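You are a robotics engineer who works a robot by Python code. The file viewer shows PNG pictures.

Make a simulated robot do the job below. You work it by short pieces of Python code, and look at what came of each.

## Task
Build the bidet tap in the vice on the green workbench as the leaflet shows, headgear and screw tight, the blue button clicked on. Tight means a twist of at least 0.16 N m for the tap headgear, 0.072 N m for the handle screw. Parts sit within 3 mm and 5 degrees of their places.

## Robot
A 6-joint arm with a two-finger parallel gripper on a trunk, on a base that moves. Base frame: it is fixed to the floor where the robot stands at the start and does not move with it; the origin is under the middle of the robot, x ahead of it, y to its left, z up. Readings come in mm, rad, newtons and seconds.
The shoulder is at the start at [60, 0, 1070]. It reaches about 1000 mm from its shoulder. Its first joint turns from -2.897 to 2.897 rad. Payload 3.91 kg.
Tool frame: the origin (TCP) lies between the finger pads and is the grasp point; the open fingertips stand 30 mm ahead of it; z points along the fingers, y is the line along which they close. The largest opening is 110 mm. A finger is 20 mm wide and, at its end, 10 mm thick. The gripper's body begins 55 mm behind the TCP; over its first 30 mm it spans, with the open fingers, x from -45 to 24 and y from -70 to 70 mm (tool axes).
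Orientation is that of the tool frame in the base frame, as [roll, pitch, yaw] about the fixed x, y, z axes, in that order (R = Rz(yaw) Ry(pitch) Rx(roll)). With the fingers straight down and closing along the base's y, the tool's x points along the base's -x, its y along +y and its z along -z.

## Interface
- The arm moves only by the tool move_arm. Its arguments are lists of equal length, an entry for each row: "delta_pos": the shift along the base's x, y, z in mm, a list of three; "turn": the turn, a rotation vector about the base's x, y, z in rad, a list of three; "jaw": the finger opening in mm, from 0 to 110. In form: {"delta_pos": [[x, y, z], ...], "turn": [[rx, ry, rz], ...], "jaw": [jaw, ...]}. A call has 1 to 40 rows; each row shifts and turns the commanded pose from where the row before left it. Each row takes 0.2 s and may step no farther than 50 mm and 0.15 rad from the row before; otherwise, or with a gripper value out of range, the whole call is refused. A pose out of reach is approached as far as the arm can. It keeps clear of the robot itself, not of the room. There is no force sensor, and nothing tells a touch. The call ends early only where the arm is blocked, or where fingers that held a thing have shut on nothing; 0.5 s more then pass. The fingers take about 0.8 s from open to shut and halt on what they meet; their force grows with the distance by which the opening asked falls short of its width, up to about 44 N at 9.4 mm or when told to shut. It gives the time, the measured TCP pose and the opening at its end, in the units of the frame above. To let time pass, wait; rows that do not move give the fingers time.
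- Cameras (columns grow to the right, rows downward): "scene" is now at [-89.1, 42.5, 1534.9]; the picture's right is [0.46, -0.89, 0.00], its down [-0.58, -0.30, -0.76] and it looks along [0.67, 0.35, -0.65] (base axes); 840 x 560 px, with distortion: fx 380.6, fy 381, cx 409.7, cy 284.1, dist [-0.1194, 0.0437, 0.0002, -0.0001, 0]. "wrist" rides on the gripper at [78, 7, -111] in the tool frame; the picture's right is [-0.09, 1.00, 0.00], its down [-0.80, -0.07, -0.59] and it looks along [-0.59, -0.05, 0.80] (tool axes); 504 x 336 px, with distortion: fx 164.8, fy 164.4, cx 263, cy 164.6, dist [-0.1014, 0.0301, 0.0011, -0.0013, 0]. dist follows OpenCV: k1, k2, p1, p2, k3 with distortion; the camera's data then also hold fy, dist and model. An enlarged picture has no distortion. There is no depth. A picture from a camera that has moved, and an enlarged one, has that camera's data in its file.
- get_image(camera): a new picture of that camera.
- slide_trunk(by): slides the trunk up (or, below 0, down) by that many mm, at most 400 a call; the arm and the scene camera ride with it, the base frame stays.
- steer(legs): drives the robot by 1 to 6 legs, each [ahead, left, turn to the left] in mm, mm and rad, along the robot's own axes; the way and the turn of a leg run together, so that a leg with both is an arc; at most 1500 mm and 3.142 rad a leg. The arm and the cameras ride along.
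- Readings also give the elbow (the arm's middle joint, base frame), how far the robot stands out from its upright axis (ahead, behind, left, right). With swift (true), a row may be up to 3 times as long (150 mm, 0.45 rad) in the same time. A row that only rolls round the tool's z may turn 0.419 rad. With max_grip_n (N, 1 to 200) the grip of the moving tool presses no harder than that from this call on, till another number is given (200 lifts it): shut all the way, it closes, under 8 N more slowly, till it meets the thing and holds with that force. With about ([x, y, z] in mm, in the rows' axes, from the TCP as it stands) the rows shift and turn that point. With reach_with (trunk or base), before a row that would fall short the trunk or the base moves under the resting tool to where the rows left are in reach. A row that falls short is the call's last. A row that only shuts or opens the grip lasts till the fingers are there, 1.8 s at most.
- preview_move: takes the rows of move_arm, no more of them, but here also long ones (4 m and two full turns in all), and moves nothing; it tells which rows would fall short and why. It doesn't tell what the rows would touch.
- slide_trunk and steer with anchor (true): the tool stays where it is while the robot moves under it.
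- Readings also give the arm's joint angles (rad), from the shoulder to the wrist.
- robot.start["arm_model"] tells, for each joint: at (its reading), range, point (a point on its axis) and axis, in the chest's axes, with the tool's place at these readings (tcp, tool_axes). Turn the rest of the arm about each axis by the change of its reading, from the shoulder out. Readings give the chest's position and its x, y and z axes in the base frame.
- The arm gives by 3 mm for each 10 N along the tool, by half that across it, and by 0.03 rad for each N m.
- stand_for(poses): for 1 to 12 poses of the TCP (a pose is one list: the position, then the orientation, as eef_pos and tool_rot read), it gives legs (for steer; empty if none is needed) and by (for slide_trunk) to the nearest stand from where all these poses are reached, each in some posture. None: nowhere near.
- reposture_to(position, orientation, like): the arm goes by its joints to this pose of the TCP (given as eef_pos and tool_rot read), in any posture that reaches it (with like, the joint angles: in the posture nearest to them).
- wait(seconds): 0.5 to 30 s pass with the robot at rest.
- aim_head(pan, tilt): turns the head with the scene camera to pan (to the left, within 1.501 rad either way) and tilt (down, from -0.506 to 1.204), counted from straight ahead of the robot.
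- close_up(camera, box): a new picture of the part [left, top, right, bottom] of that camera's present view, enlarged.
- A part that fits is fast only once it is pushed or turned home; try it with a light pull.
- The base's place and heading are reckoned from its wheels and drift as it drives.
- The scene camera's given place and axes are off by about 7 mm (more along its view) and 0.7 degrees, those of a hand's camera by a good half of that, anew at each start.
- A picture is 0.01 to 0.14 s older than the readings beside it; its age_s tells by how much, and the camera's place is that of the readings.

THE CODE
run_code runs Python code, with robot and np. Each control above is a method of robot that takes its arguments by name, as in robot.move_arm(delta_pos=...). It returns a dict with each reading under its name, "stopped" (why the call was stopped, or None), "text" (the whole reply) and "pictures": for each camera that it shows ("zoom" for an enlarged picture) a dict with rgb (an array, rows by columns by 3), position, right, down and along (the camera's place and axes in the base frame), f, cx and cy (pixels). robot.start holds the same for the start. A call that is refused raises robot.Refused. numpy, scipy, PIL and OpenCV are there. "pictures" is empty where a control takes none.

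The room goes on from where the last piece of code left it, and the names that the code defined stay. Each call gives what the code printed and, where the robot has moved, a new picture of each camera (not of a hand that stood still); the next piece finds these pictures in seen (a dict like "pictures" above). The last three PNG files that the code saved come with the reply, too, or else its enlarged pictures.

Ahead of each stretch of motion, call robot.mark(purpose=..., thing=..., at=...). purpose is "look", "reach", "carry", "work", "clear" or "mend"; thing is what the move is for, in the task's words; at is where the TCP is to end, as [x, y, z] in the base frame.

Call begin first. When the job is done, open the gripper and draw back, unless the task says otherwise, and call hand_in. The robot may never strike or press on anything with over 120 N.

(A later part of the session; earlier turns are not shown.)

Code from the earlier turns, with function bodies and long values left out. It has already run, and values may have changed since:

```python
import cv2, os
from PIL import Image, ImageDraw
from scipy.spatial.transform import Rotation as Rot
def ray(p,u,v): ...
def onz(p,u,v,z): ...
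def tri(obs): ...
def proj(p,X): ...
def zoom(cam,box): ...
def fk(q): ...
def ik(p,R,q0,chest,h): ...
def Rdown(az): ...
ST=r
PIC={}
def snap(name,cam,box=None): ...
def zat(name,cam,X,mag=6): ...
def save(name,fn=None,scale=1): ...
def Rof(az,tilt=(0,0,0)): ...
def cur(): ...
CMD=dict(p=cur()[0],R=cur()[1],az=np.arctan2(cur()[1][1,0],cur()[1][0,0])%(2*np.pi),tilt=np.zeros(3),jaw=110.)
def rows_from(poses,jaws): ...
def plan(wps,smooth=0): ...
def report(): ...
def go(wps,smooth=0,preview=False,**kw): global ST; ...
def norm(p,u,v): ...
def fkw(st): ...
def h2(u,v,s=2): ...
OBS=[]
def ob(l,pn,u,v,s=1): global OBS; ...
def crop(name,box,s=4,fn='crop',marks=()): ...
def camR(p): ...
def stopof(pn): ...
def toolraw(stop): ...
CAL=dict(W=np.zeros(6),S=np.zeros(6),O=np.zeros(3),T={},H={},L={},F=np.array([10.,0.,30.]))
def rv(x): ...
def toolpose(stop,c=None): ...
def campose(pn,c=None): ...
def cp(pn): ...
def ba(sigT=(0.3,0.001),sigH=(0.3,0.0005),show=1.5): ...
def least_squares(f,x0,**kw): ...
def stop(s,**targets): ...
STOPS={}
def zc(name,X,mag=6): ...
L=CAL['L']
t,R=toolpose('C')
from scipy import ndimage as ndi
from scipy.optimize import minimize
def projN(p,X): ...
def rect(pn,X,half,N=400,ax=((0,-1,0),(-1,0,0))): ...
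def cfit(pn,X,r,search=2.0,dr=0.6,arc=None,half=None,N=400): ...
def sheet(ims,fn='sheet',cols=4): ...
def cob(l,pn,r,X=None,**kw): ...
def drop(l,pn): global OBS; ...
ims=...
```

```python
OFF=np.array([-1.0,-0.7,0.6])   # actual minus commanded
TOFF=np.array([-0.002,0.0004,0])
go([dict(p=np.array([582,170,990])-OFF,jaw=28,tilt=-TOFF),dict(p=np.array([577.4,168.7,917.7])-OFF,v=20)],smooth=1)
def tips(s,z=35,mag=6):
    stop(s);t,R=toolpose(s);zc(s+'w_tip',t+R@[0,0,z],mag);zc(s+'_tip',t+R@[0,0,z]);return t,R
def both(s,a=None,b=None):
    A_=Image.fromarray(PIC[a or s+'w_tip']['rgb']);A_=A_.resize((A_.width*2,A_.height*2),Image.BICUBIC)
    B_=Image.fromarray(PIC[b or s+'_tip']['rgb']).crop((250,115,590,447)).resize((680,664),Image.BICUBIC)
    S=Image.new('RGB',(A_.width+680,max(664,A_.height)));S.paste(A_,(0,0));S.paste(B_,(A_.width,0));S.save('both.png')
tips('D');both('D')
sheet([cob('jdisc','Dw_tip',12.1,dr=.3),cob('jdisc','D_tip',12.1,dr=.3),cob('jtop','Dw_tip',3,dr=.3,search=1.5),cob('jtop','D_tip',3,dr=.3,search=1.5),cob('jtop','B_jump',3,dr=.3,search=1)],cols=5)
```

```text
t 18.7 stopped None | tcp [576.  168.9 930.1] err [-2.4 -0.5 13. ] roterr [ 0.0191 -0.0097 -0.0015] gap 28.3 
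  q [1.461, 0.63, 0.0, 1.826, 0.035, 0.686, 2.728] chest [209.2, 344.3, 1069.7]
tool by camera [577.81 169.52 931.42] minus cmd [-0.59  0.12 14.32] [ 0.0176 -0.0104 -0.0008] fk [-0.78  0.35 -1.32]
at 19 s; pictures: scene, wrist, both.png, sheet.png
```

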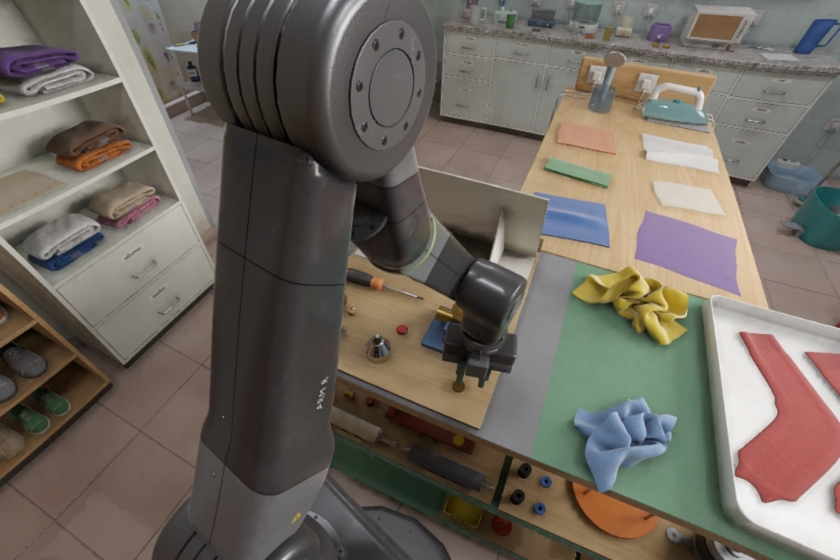

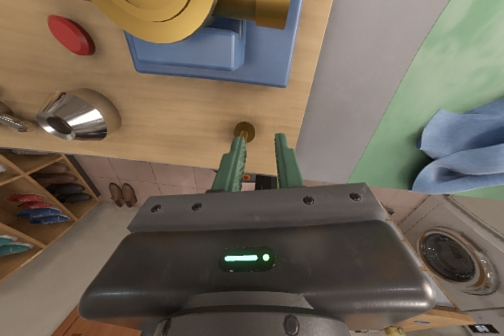

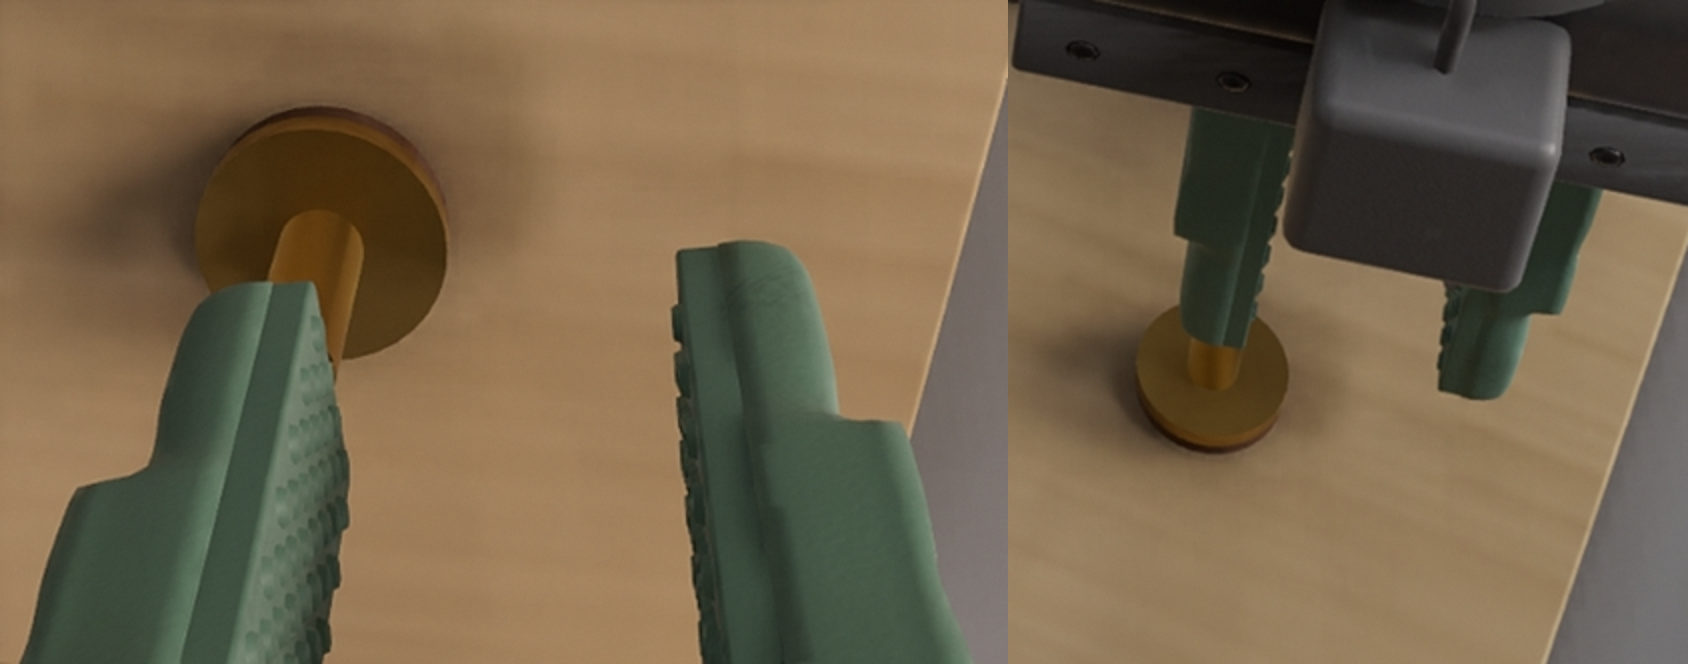

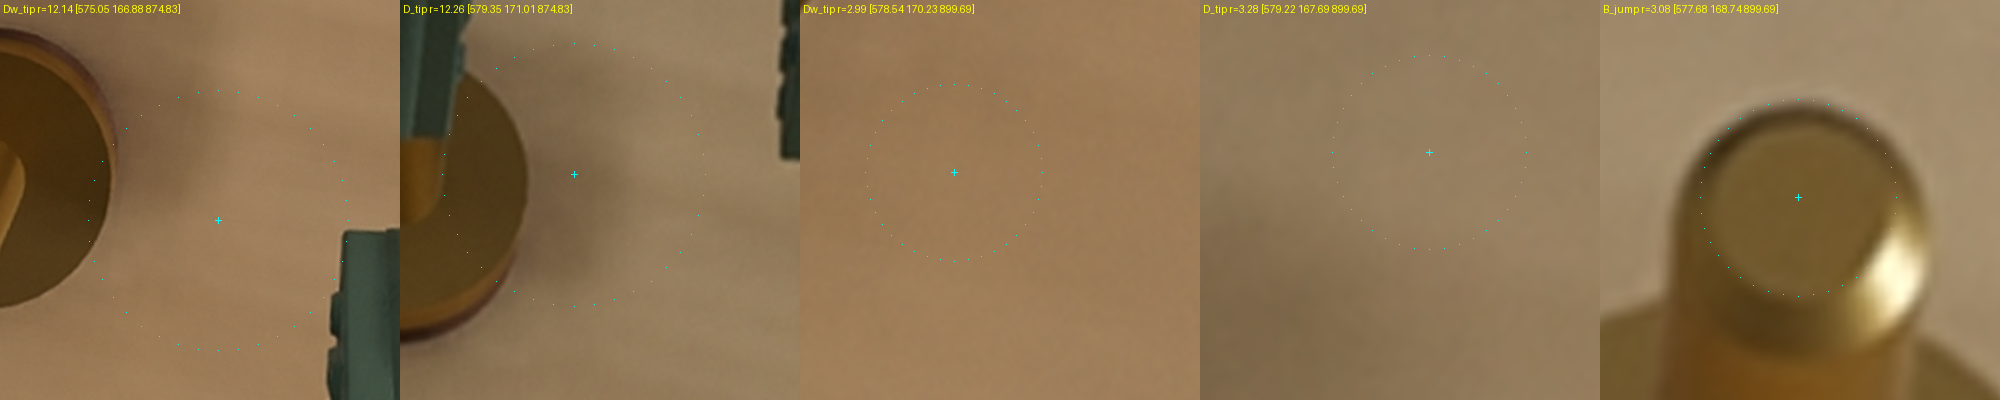

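```python
for l in ('jdisc','jtop'):
    for pn in ('Dw_tip','D_tip'): drop(l,pn)
a=cfit('Dw_tip',[579,188.5,874.8],12.1,search=3,dr=.3);b=cfit('D_tip',[579,187.5,874.8],12.1,search=3,dr=.3);print(a[:2],b[:2])
J=(a[0]+b[0])/2
robot.mark(purpose="mend",thing="tap jumper (washer valve)",at=[float(J[0]),float(J[1]),940])
go([dict(p=CMD['p']+[0,0,22],v=12),dict(p=np.r_[J[:2],940]-OFF,v=20)])
tips('E');both('E')
zc('E_vice',CAL['L']['red']);zc('Ew_red',CAL['L']['red']);zc('Ew_shroud',CAL['L']['stop']);zc('E_shroud',CAL['L']['stop'])
sheet([cob('jdisc2','Ew_tip',12.1,X=J,dr=.3),cob('jdisc2','E_tip',12.1,X=J,dr=.3),cob('red','E_vice',9.1,dr=.2),cob('red','Ew_red',9.1,dr=.2),cob('stop','E_shroud',13.55,dr=.2),cob('stop','Ew_shroud',13.55,dr=.2)],cols=3)
```

```text
(array([578.90933596, 189.07771047, 874.8       ]), np.float64(12.108610164496161)) (array([578.75320275, 187.45265489, 874.8       ]), np.float64(12.063868326128077))
t 19.7 stopped None | tcp [578.3 189.2 937.9] err [-1.53  0.23 -1.5 ] roterr [-0.0003  0.0023  0.0004] gap 28.2 
  q [1.403, 0.593, 0.0, 1.861, 0.002, 0.688, 2.808] chest [209.9, 343.3, 1069.6]
tool by camera [579.43 188.96 939.34] minus cmd [-0.4  -0.   -0.06] [-0.0017  0.0009  0.0003] fk [-2.06  0.26 -0.71]
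at 20 s; pictures: scene, wrist, both.png, sheet.png
```

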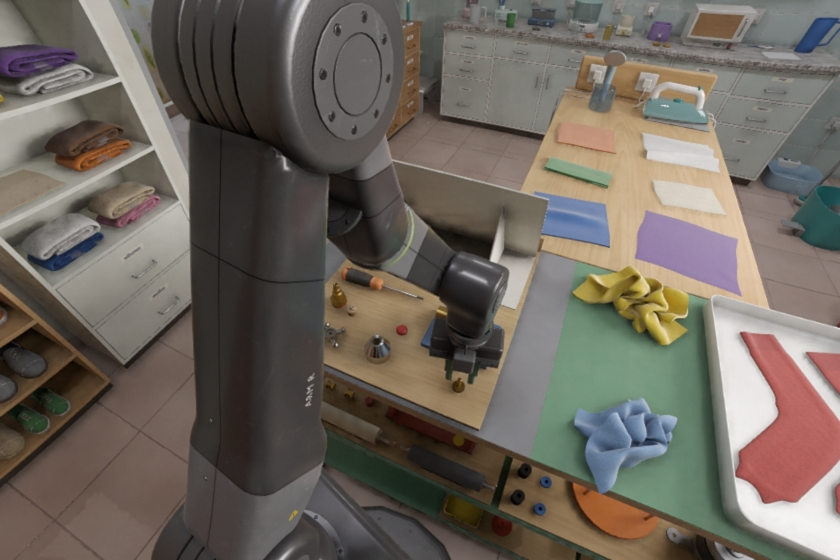

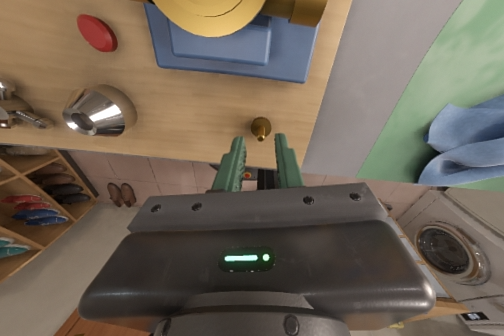

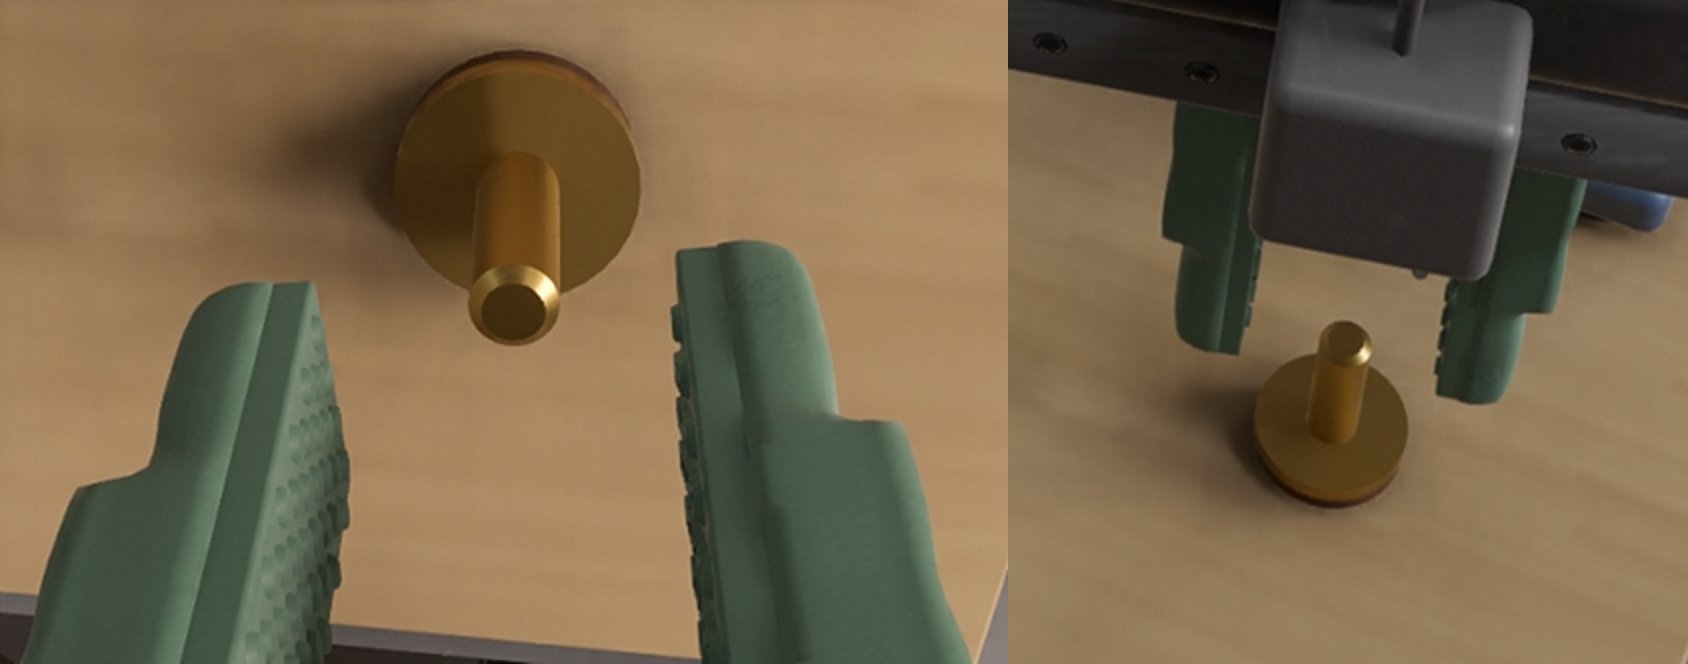

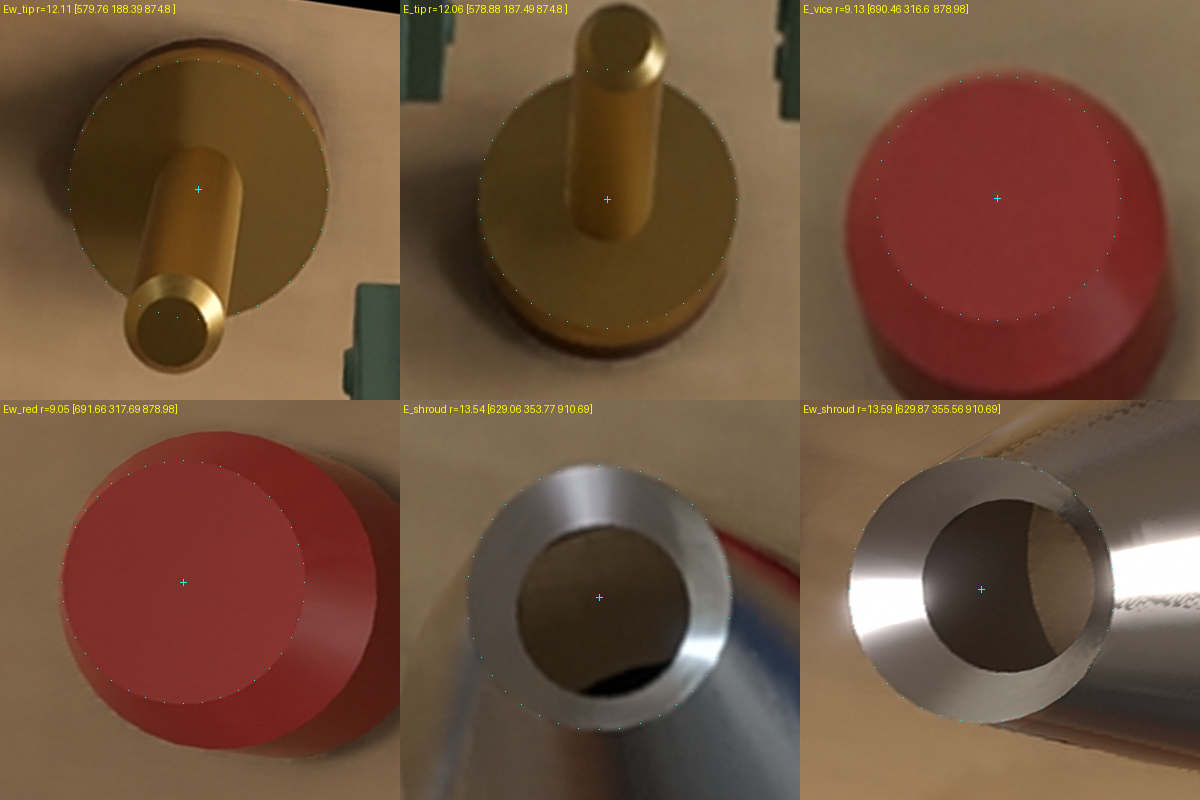

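```python
cob('jtop2','Ew_tip',3.0,X=[579.5,188.3,899.8],dr=.2,search=1.2);cob('jtop2','E_tip',2.95,X=[579.2,187.6,899.8],dr=.1,search=.8)
ob('F+-','Ew_tip',313,281,2);ob('F++','Ew_tip',677,250,2)
def sob(l,pn,x,y): ob(l,pn,250+(x-1008+.5)/2-.5,115+(y+.5)/2-.5)
sob('F--','E_tip',1239,354);sob('F-+','E_tip',1436,398)
ba(sigT=(.5,.001))
def intool(s,X): t,R=toolpose(s);return R.T@(np.array(X)-t)
t,R=toolpose('E');print(t,CAL['T'],intool('E',CAL['L']['jtop2']))
tgt=CAL['L']['jtop2']+[0,0,18];d=tgt-t;print('d',d)
assert np.linalg.norm(d[:2])<2 and abs(d[2]+21.5)<2
robot.mark(purpose="reach",thing="tap jumper (washer valve)",at=tgt.tolist())
go(dict(p=CMD['p']+d,v=12))
tips('G');Y,rr,I=cfit('Gw_tip',CAL['L']['jdisc2'],12.1,dr=.3);print(intool('G',Y),rr);both('G')
```

```text
cost 33.7 nobs 67
W [ 2.289   3.284   0.4952  0.0017 -0.0075  0.0051] +- [0.2309 0.1766 0.3825 0.001  0.0013 0.001 ]
S [-1.3458 -0.7585 18.4389 -0.0042 -0.0023 -0.0015] O [-5.919 -8.555 -0.008] F [ 9.73  0.9  29.91]
  blue [659.2  531.06 879.69] +- [0.58 0.74 0.87]
  body [693.49 191.33 959.5 ] +- [0.36 0.32 0.55]
  gtop [742.16 468.17 932.92] +- [0.51 0.63 0.74]
  htop [649.73 457.77 887.02] +- [0.5  0.57 0.77]
  jdisc [578.11 168.99 876.2 ] +- [0.55 0.45 0.92]
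  jdisc2 [580.02 187.92 876.29] +- [0.42 0.39 0.66]
  jtop [578.8  169.2  900.96] +- [0.53 0.42 0.77]
  jtop2 [580.24 187.96 901.72] +- [0.41 0.38 0.62]
  red [690.94 316.26 880.21] +- [0.4  0.41 0.7 ]
  screw [722.57 432.05 886.36] +- [0.48 0.56 0.77]
  stop [629.69 353.35 912.  ] +- [0.4  0.41 0.61]
  res ('F-+', 'E_tip') [-0.  -1.7]
[578.9579352  188.60799757 939.24625287] {'A': array([ 0.,  0.,  0.,  0., -0.,  0.]), 'B': array([-0.39863694,  0.03359004, -0.30415725, -0.00032737,  0.00044627,  0.00018722]), 'C': array([ 0.44828732,  0.23745451,  0.49611961,  0.00018102, -0.00010451,  0.0002317 ]), 'E': array([-0.47409217, -0.35662992, -0.09362166,  0.00046205, -0.00037501, -0.00035678]), 'O': array([ 0.25893144,  0.13561458,  0.05726771,  0.00028392, -0.0003397 , -0.00044891])} [ 1.32312671  0.60659302 37.52741941]
d [  1.28579008  -0.64716595 -19.52803948]
t 20.4 stopped None | tcp [578.7 188.1 919.3] err [-2.42 -0.22 -0.57] roterr [ 0.0007  0.0023 -0.0016] gap 28.2 
  q [1.405, 0.641, 0.0, 1.866, 0.005, 0.637, 2.806] chest [210.1, 343.1, 1069.7]
tool by camera [579.28 189.2  919.15] minus cmd [-1.83  0.88 -0.72] [ 0.0015  0.0005 -0.0007] fk [-1.15 -0.79 -0.22]
[ 0.3129589  -0.08404869 42.86302448] 11.935233233460737
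at 20 s; pictures: scene, wrist, both.png
```

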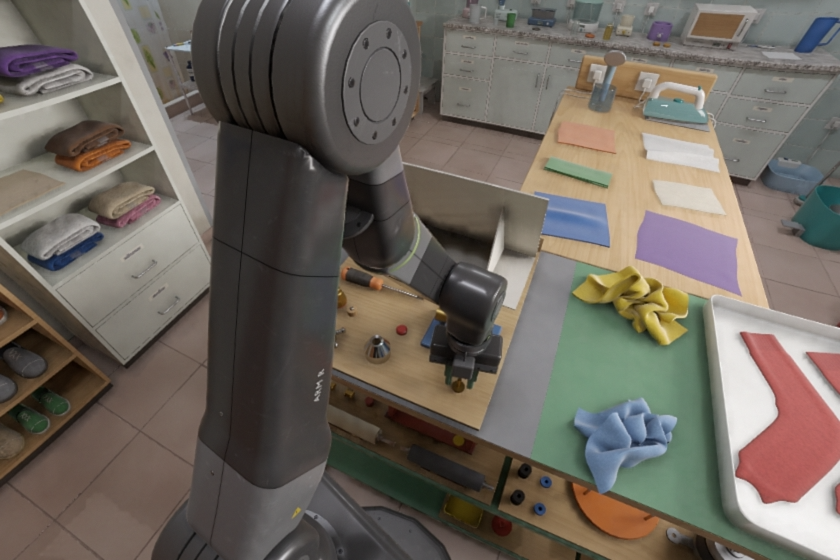

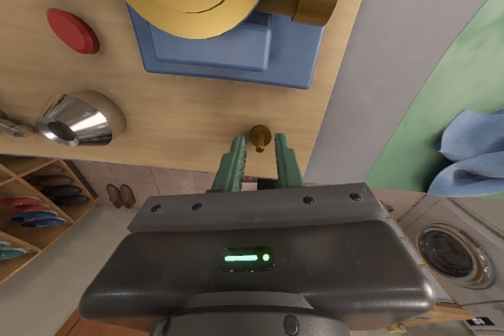

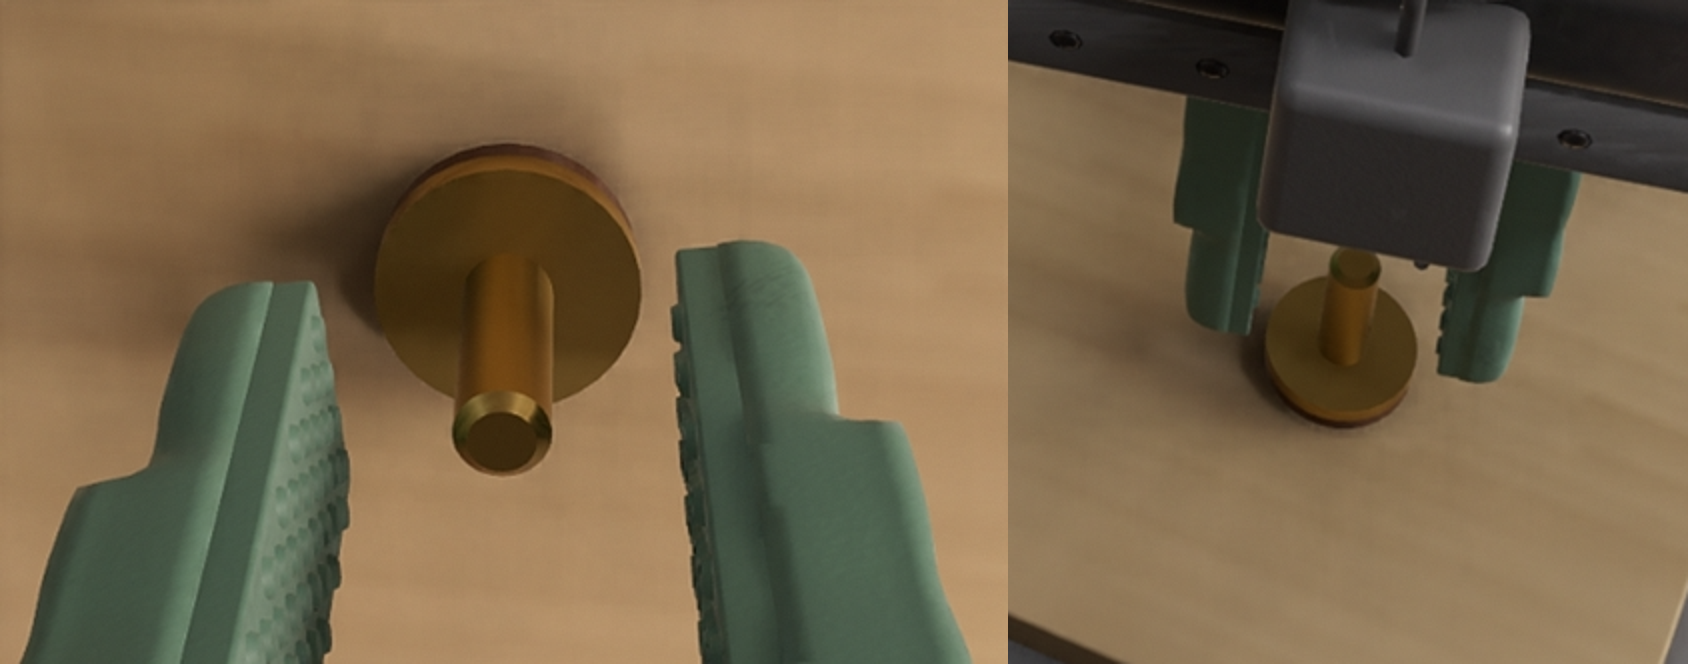

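```python
cob('jdisc2','Gw_tip',12.05,dr=.3);cob('jdisc2','G_tip',12.05,dr=.3)
go(dict(jaw=0),max_grip_n=15)
assert 4<ST['finger_gap']<9.5
OFF=np.array([-1.1,-0.3,0.0])
B=CAL['L']['body'].copy()
robot.mark(purpose="carry",thing="tap jumper (washer valve)",at=[B[0],B[1],993])
go([dict(p=[584,188.5,990],v=36),dict(p=[615,189.5,1036],v=36),dict(p=np.array([B[0],B[1],1036])-OFF,v=30),dict(p=np.array([B[0]-.3,B[1],1015])-OFF,v=10)],smooth=1)
tips('H',z=45);both('H')
```

```text
t 22.3 stopped None | tcp [578.5 187.9 919.3] err [-2.62 -0.42 -0.57] roterr [-0.0002  0.0043  0.0004] gap 7.0 
  q [1.403, 0.642, 0.0, 1.866, 0.0, 0.637, 2.812] chest [209.9, 343.2, 1069.7]
t 24.7 stopped None | tcp [ 691.8  193.2 1014.1] err [-2.49  1.57 -0.9 ] roterr [0.0006 0.0003 0.0004] gap 7.4 
  q [1.312, 0.616, 0.0, 1.499, 0.003, 1.025, 2.901] chest [210.3, 343.3, 1069.7]
tool by camera [ 693.58  191.82 1014.19] minus cmd [-0.71  0.2  -0.81] [ 0.0015 -0.0003 -0.001 ] fk [-1.25 -0.13  0.24]
at 25 s; pictures: scene, wrist, both.png
```

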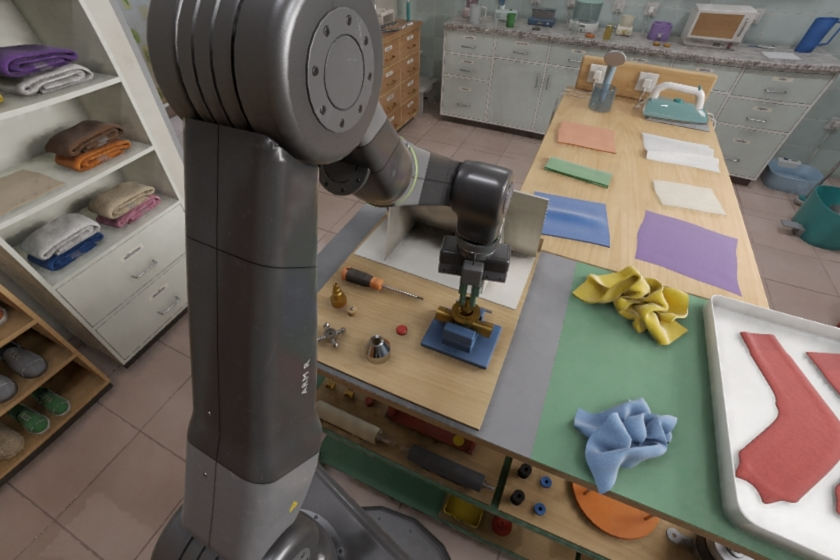

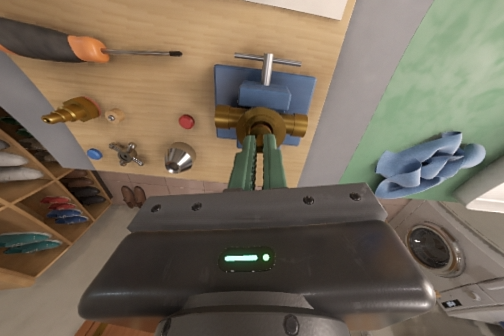

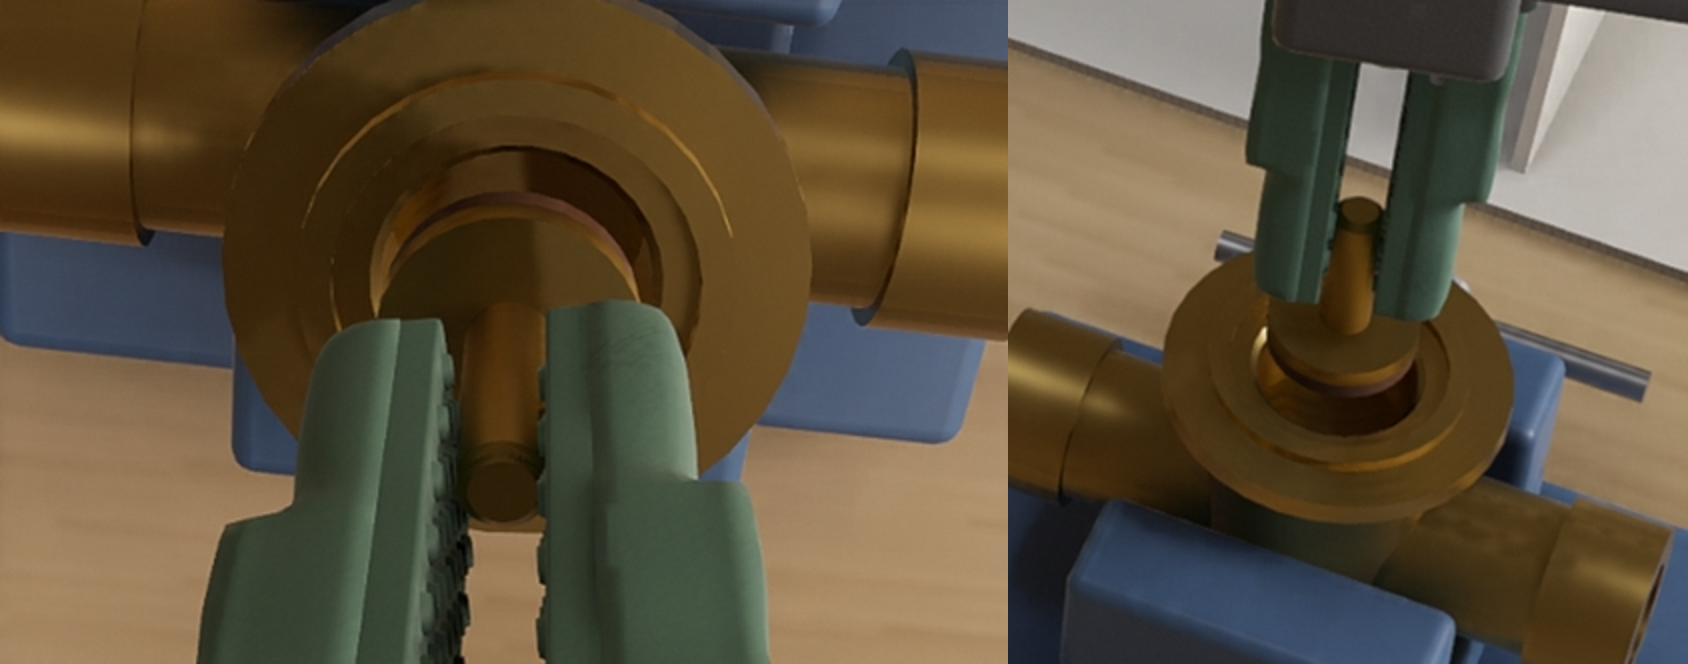

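```python
t,R=toolpose('H');Jd=t+R@[0.3,0,43]
ims=[cob('body','Hw_tip',14.0,dr=.15,arc=[(-5,190)]),cob('body','H_tip',14.0,dr=.15,arc=[(140,400)]),cob('jH','Hw_tip',12.0,X=Jd,dr=.15,search=1.2,arc=[(20,170)]),cob('jH','H_tip',12.0,X=Jd,dr=.15,search=1.2,arc=[(170,370)]),
cob('jHt','Hw_tip',3,X=t+R@[.3,0,17.5],dr=.1,search=1),cob('jHt','H_tip',2.9,X=t+R@[.3,0,17.5],dr=.1,search=1)]
L=CAL['L']
zc('Hw_red',L['red']);zc('Hw_shroud',L['stop']);zc('Hw_head',L['gtop']-[0,0,32]);zc('Hw_handle',(L['htop']+L['blue'])/2);zc('Hw_screw',L['screw']);zc('H_left',[680,390,900])
ims+=[cob('red','Hw_red',9.05,dr=.2),cob('stop','Hw_shroud',13.55,dr=.2),cob('gtop','Hw_head',5.0,dr=.3),cob('htop','Hw_handle',13,dr=.2),cob('blue','Hw_handle',9.05,dr=.2),cob('red','H_left',9.05,dr=.2),cob('gtop','H_left',5.0,dr=.3)]
cob('stop','H_left',13.55,dr=.2)
sheet(ims)
ba(sigT=(.6,.0012))
L=CAL['L'];print(L['jH']-L['body'],L['jHt']-L['body'],toolpose('H')[0]-CMD['p'])
save('Hw_head',scale=2);save('Hw_screw',scale=2)
```

```text
cost 37.2 nobs 83
W [ 2.2561  3.3349  0.4926  0.0019 -0.0073  0.0053] +- [0.2407 0.1843 0.3872 0.001  0.0014 0.0011]
S [-1.7523 -0.8138 18.5826 -0.0042 -0.0021 -0.0008] O [-5.923 -8.455 -0.007] F [ 9.73  0.9  29.91]
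  blue [659.25 531.38 879.78] +- [0.53 0.74 0.82]
  body [693.42 191.6  959.43] +- [0.32 0.29 0.53]
  gtop [742.14 468.47 932.89] +- [0.46 0.63 0.68]
  htop [649.78 458.1  887.  ] +- [0.46 0.58 0.73]
  jH [694.03 191.93 971.82] +- [0.36 0.32 0.58]
  jHt [694.01 191.9  996.76] +- [0.36 0.32 0.55]
  jdisc [578.02 169.38 876.11] +- [0.54 0.42 0.93]
  jdisc2 [579.85 188.39 876.25] +- [0.38 0.34 0.65]
  jtop [578.72 169.58 900.87] +- [0.52 0.39 0.77]
  jtop2 [580.09 188.38 901.7 ] +- [0.39 0.35 0.62]
  red [690.8  316.58 880.39] +- [0.36 0.39 0.67]
  screw [722.54 432.32 886.41] +- [0.46 0.57 0.76]
  stop [629.61 353.66 912.08] +- [0.38 0.4  0.6 ]
  res ('F-+', 'E_tip') [-0.  -1.6]
[ 0.61149137  0.32602949 12.39159738] [ 0.58760792  0.29601151 37.32687195] [-0.65127468  0.23308974 -0.45142941]
at 25 s; pictures: sheet.png, Hw_head.png, Hw_screw.png
```

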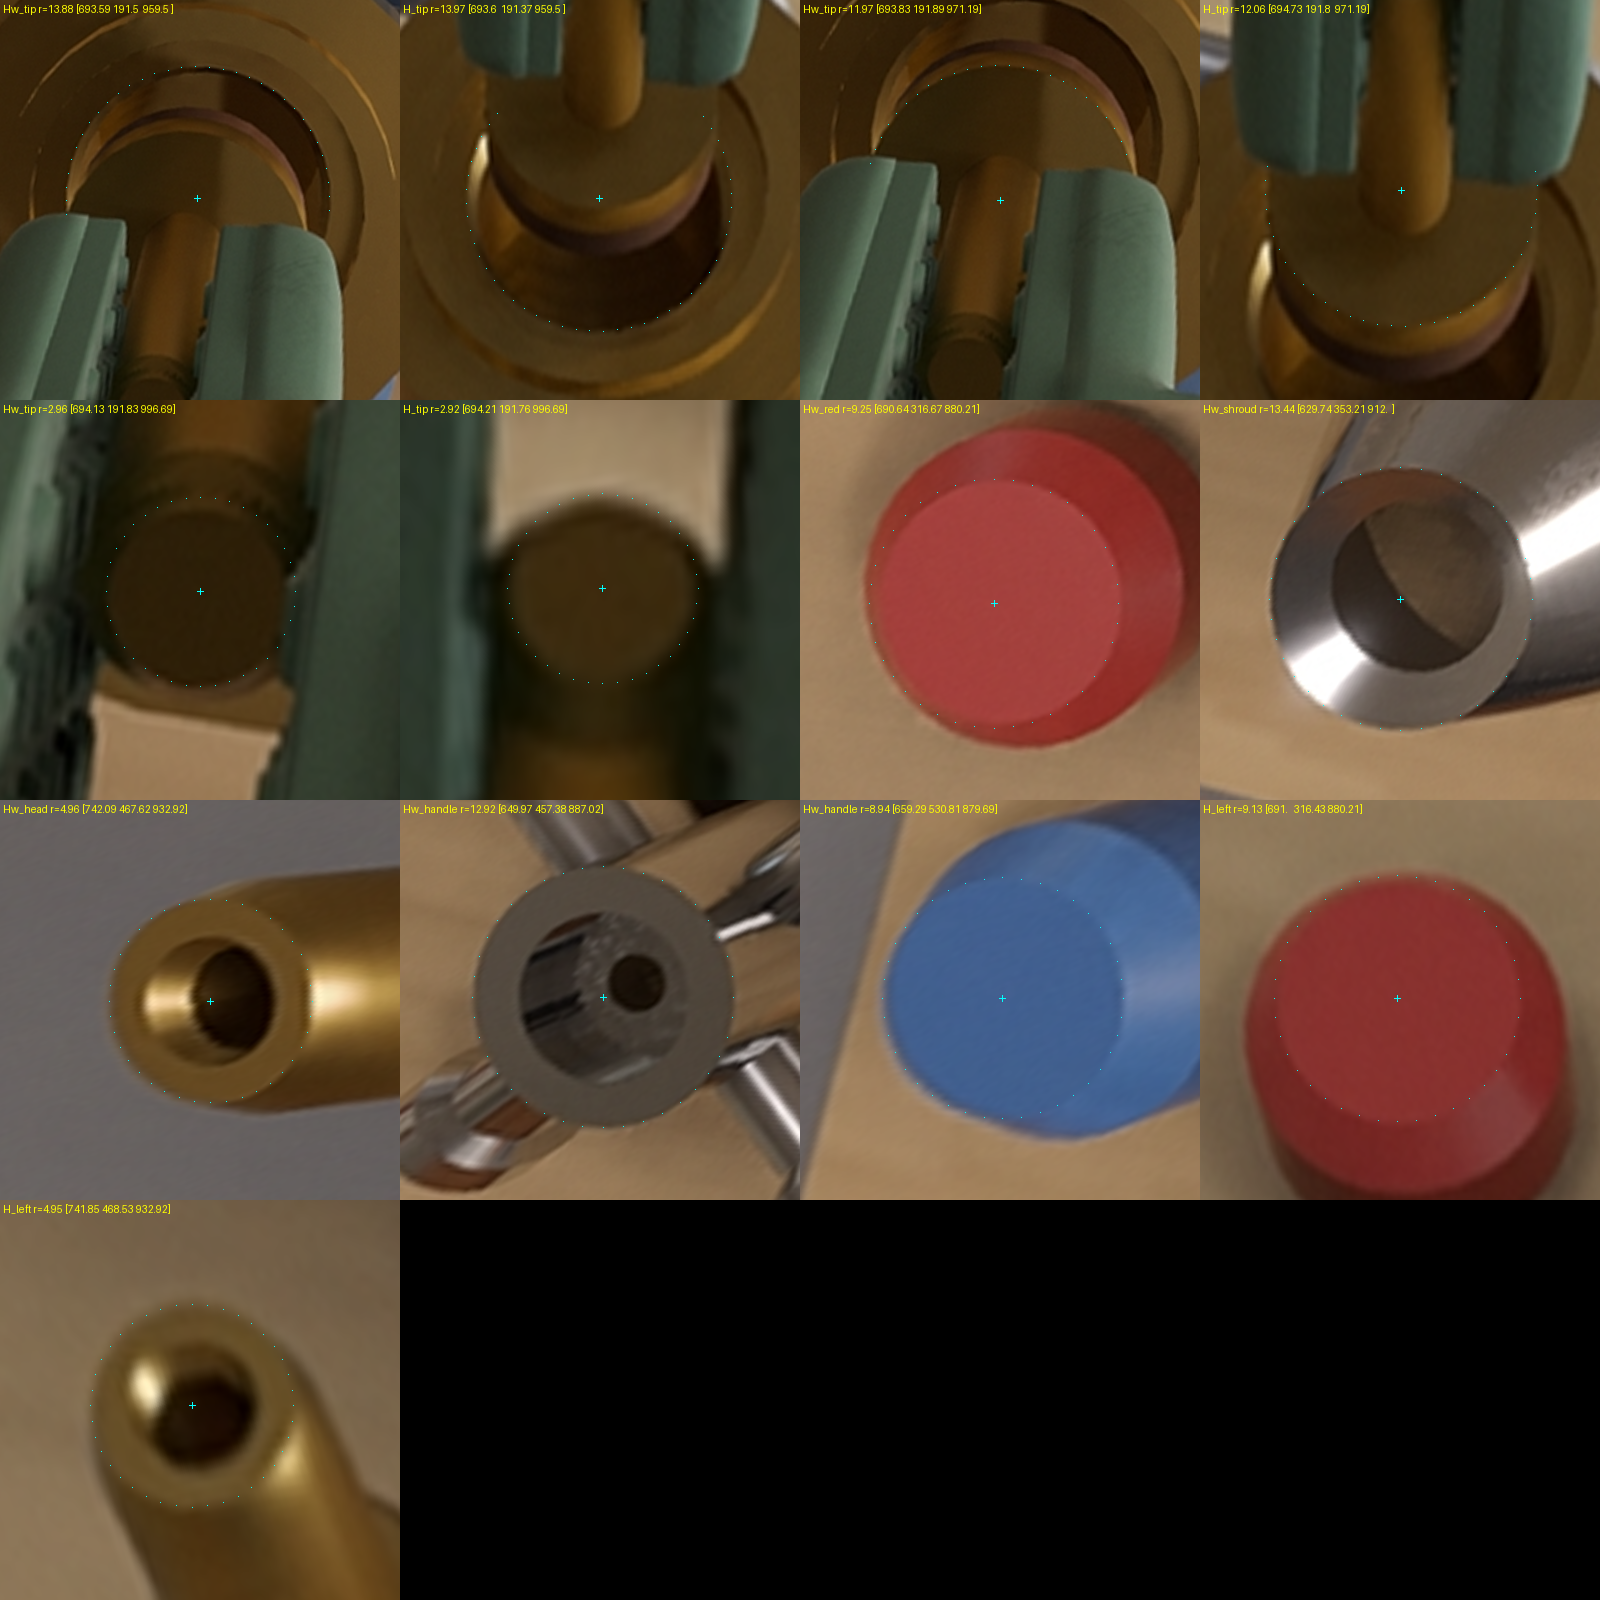

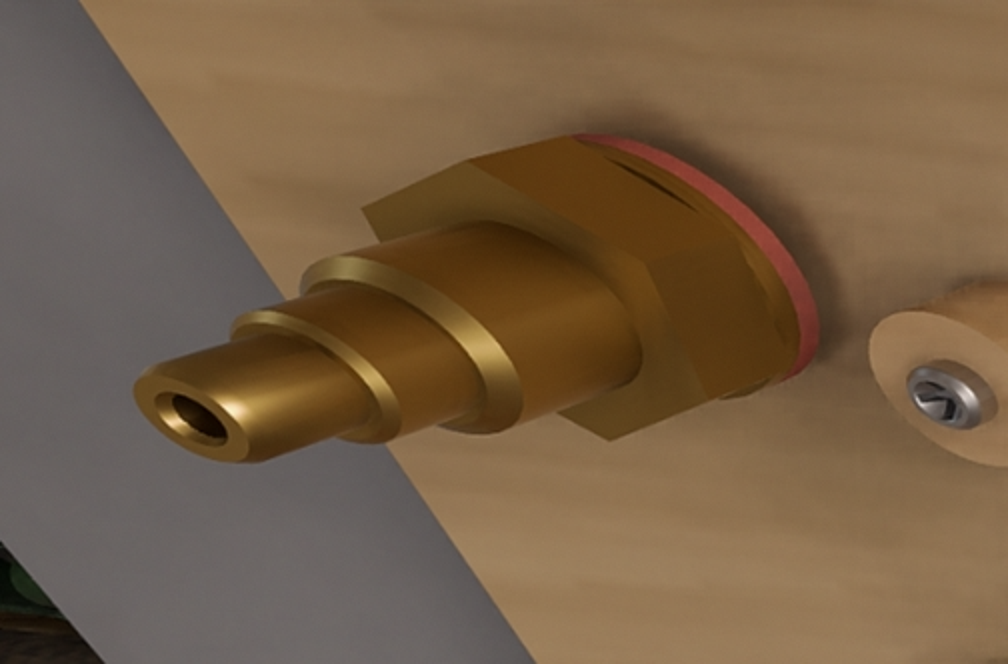

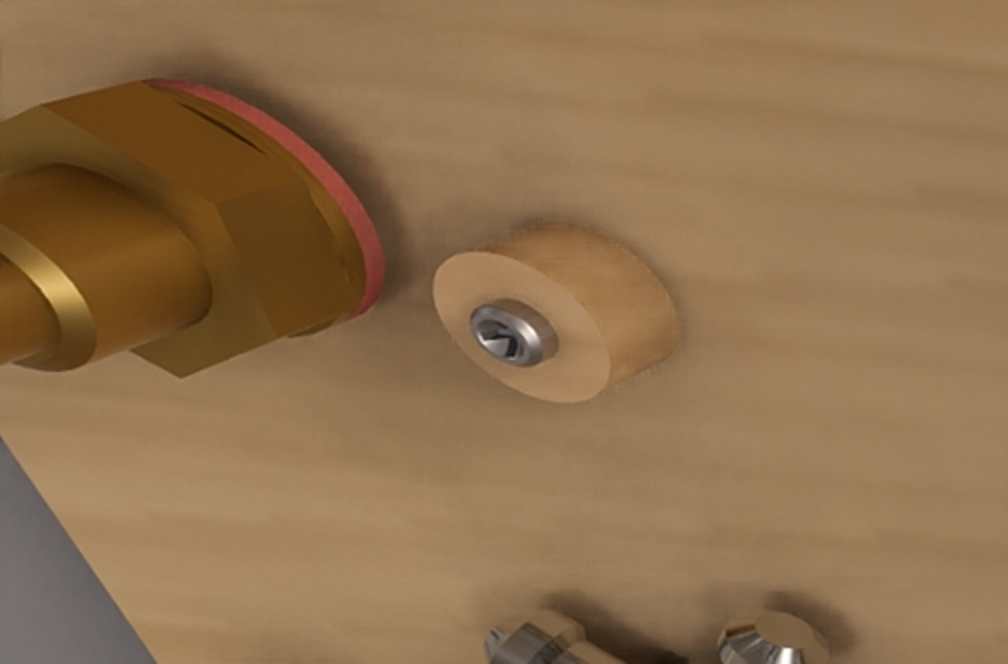

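```python
for z in (892,894,896,898):
    V=np.array([onz(cp('Hw_head'),*h2(u,v),z) for u,v in ((362,208),(470,161),(644,262),(706,402),(610,440))])-L['gtop']
    print(z,np.hypot(V[:,0],V[:,1]).round(1),np.degrees(np.arctan2(V[:,1],V[:,0])).round(1))
for pn,arc in (('Cw_body',[(200,340)]),('A_vice',[(45,135)])):
    Y,rr,I=cfit(pn,L['body']-[0,0,16],13,dr=.1,arc=arc);print(pn,Y,rr)
go([dict(p=CMD['p']+[-.6,-.3,-3],v=3),dict(p=CMD['p']+[-.6,-.3,-23],v=5)])
tips('I',z=35);both('I')
t,R=toolpose('I')
cob('jIt','Iw_tip',3,X=t+R@[.3,0,17.5],dr=.1,search=1);cob('jIt','I_tip',2.9,X=t+R@[.3,0,17.5],dr=.1,search=1)
def tl(l): return tri([(cp(o[1]),o[2],o[3]) for o in OBS if o[0]==l])
print(tl('jIt'))
```

```text
892 [19.  18.1 17.7 17.8 18.9] [  41.9  -19.5  -80.2 -144.9  157.4]
894 [17.5 19.2 20.  19.  17.6] [  35.2  -26.3  -80.7 -138.3  164.5]
896 [16.2 20.5 22.4 20.4 16.7] [  27.4  -32.3  -81.1 -132.5  172.6]
898 [15.3 22.  24.7 22.  16.2] [  18.5  -37.6  -81.4 -127.6 -178.5]
Cw_body [693.41785494 191.51864071 943.4307495 ] 12.921853043897425
A_vice [693.33411292 191.56893211 943.4307495 ] 13.042542742524986
t 26.2 stopped None | tcp [692.6 192.2 992.2] err [-1.09  0.87  0.2 ] roterr [ 0.0024 -0.0028  0.0014] gap 7.4 
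  q [1.312, 0.648, 0.0, 1.522, 0.003, 0.97, 2.901] chest [210.2, 343.3, 1069.8]
tool by camera [692.29 191.87 991.78] minus cmd [-1.4   0.54 -0.22] [ 0.0024 -0.0005 -0.0002] fk [-1.03  0.12  0.82]
(array([693.01258449, 191.95951296, 975.2141054 ]), [0.01, 0.01])
at 26 s; pictures: scene, wrist, both.png
```

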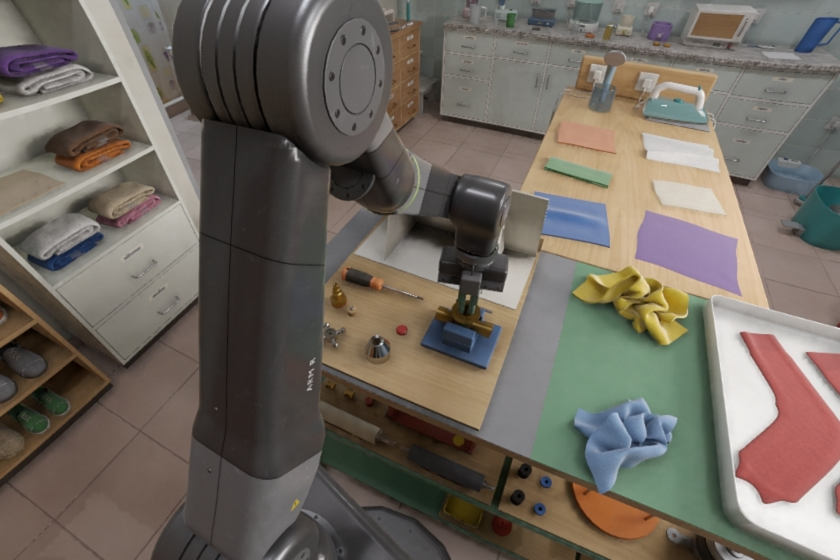

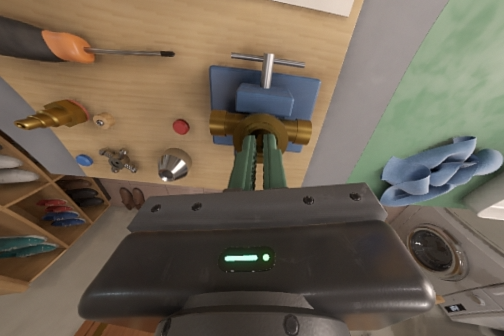

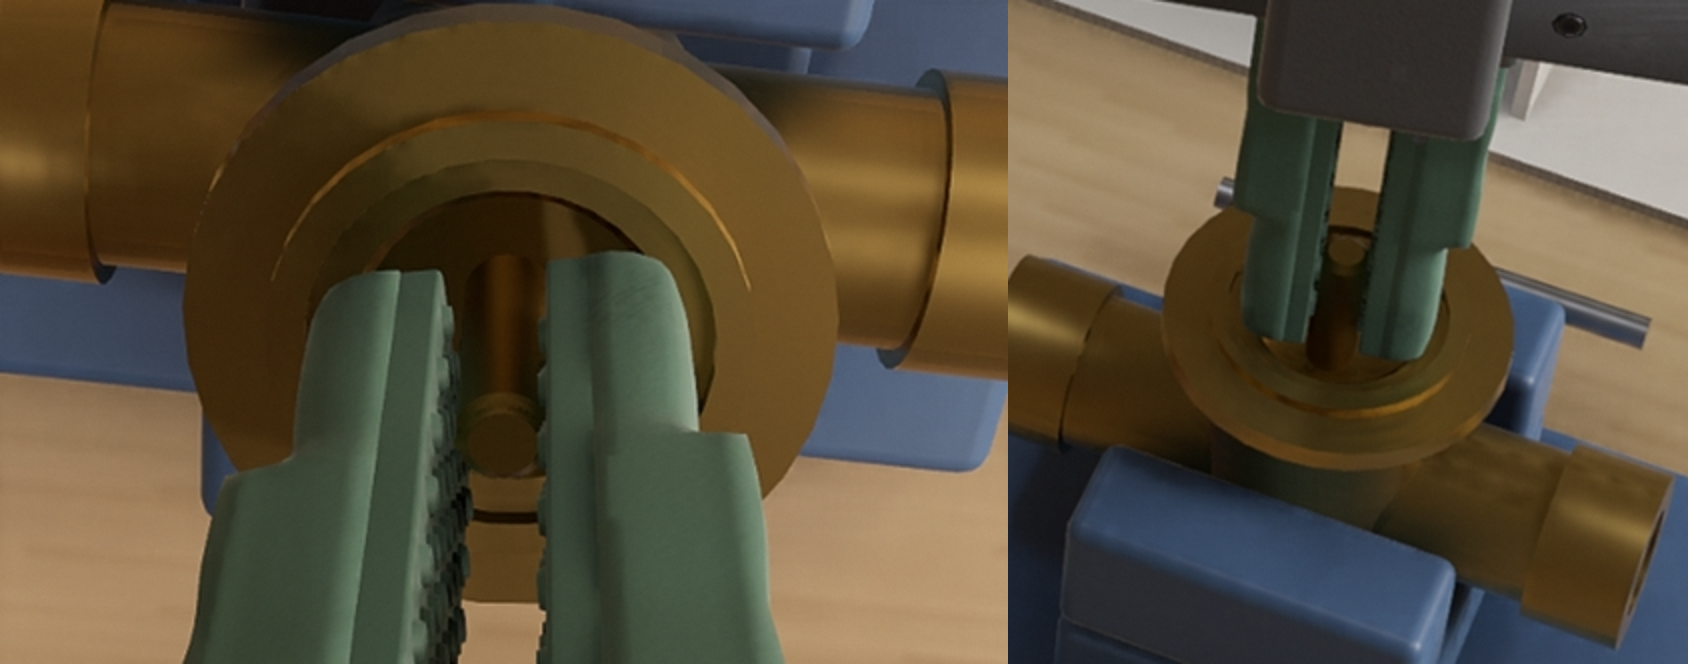

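```python
robot.mark(purpose="work",thing="tap jumper (washer valve)",at=[693,191.6,991])
go(dict(p=CMD['p']+[0,0,-2]))
robot.mark(purpose="clear",thing="tap jumper (washer valve)",at=[693,191.6,1025])
go([dict(p=CMD['p']+[0,0,1.5],jaw=24,n=3),dict(p=CMD['p']+[0,0,36],jaw=70,v=20)])
tips('J',z=55);both('J')
ims=[cob('jS','Jw_tip',3,X=[693.4,191.6,974.6],dr=.1,search=1.5),cob('jS','J_tip',2.9,X=[693.4,191.6,974.6],dr=.1,search=1.5),cob('body','Jw_tip',14,dr=.15),cob('body','J_tip',14,dr=.15)]
sheet(ims);print(tl('jS'))
def overlay(pn,circs,scale=2,fn='ov',lines=()):
    im=Image.fromarray(PIC[pn]['rgb']);im=im.resize((im.width*scale,im.height*scale),Image.BICUBIC);d=ImageDraw.Draw(im);p=cp(pn)
    th=np.radians(np.arange(0,360,5))
    for X,rr in circs:
        for u,v in (projN(p,np.array(X)+rr*np.c_[np.cos(th),np.sin(th),0*th])+.5)*scale-.5: d.ellipse([u-.7,v-.7,u+.7,v+.7],fill=(0,255,255))
    for a,b in lines: d.line([tuple(x) for x in (projN(p,np.array([a,b]))+.5)*scale-.5],fill=(255,0,255))
    if fn: im.save(fn+'.png')
    return im
g=L['gtop'];overlay('Hw_head',[([g[0],g[1],876],17.3),([g[0],g[1],880.4],18.5),([g[0],g[1],892.4],18.5)])
```

```text
t 26.6 stopped None | tcp [692.6 192.2 992.1] err [-1.09  0.87  2.1 ] roterr [ 0.0024 -0.0028  0.0014] gap 7.4 
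  q [1.312, 0.649, 0.0, 1.522, 0.003, 0.969, 2.901] chest [209.9, 343.4, 1069.8]
t 28.7 stopped None | tcp [ 691.8  191.6 1024.9] err [-1.89  0.27 -1.1 ] roterr [0.0037 0.0021 0.0014] gap 69.8 
  q [1.314, 0.597, 0.0, 1.492, 0.003, 1.051, 2.899] chest [210.2, 343.3, 1069.7]
tool by camera [ 692.1   193.13 1025.68] minus cmd [-1.59  1.8  -0.32] [ 0.002  -0.0004 -0.0015] fk [-1.57 -1.99  0.09]
(array([692.5628731 , 191.80353832, 974.32977087]), [1.28, 1.28])
at 29 s; pictures: scene, wrist, both.png, sheet.png, ov.png
```

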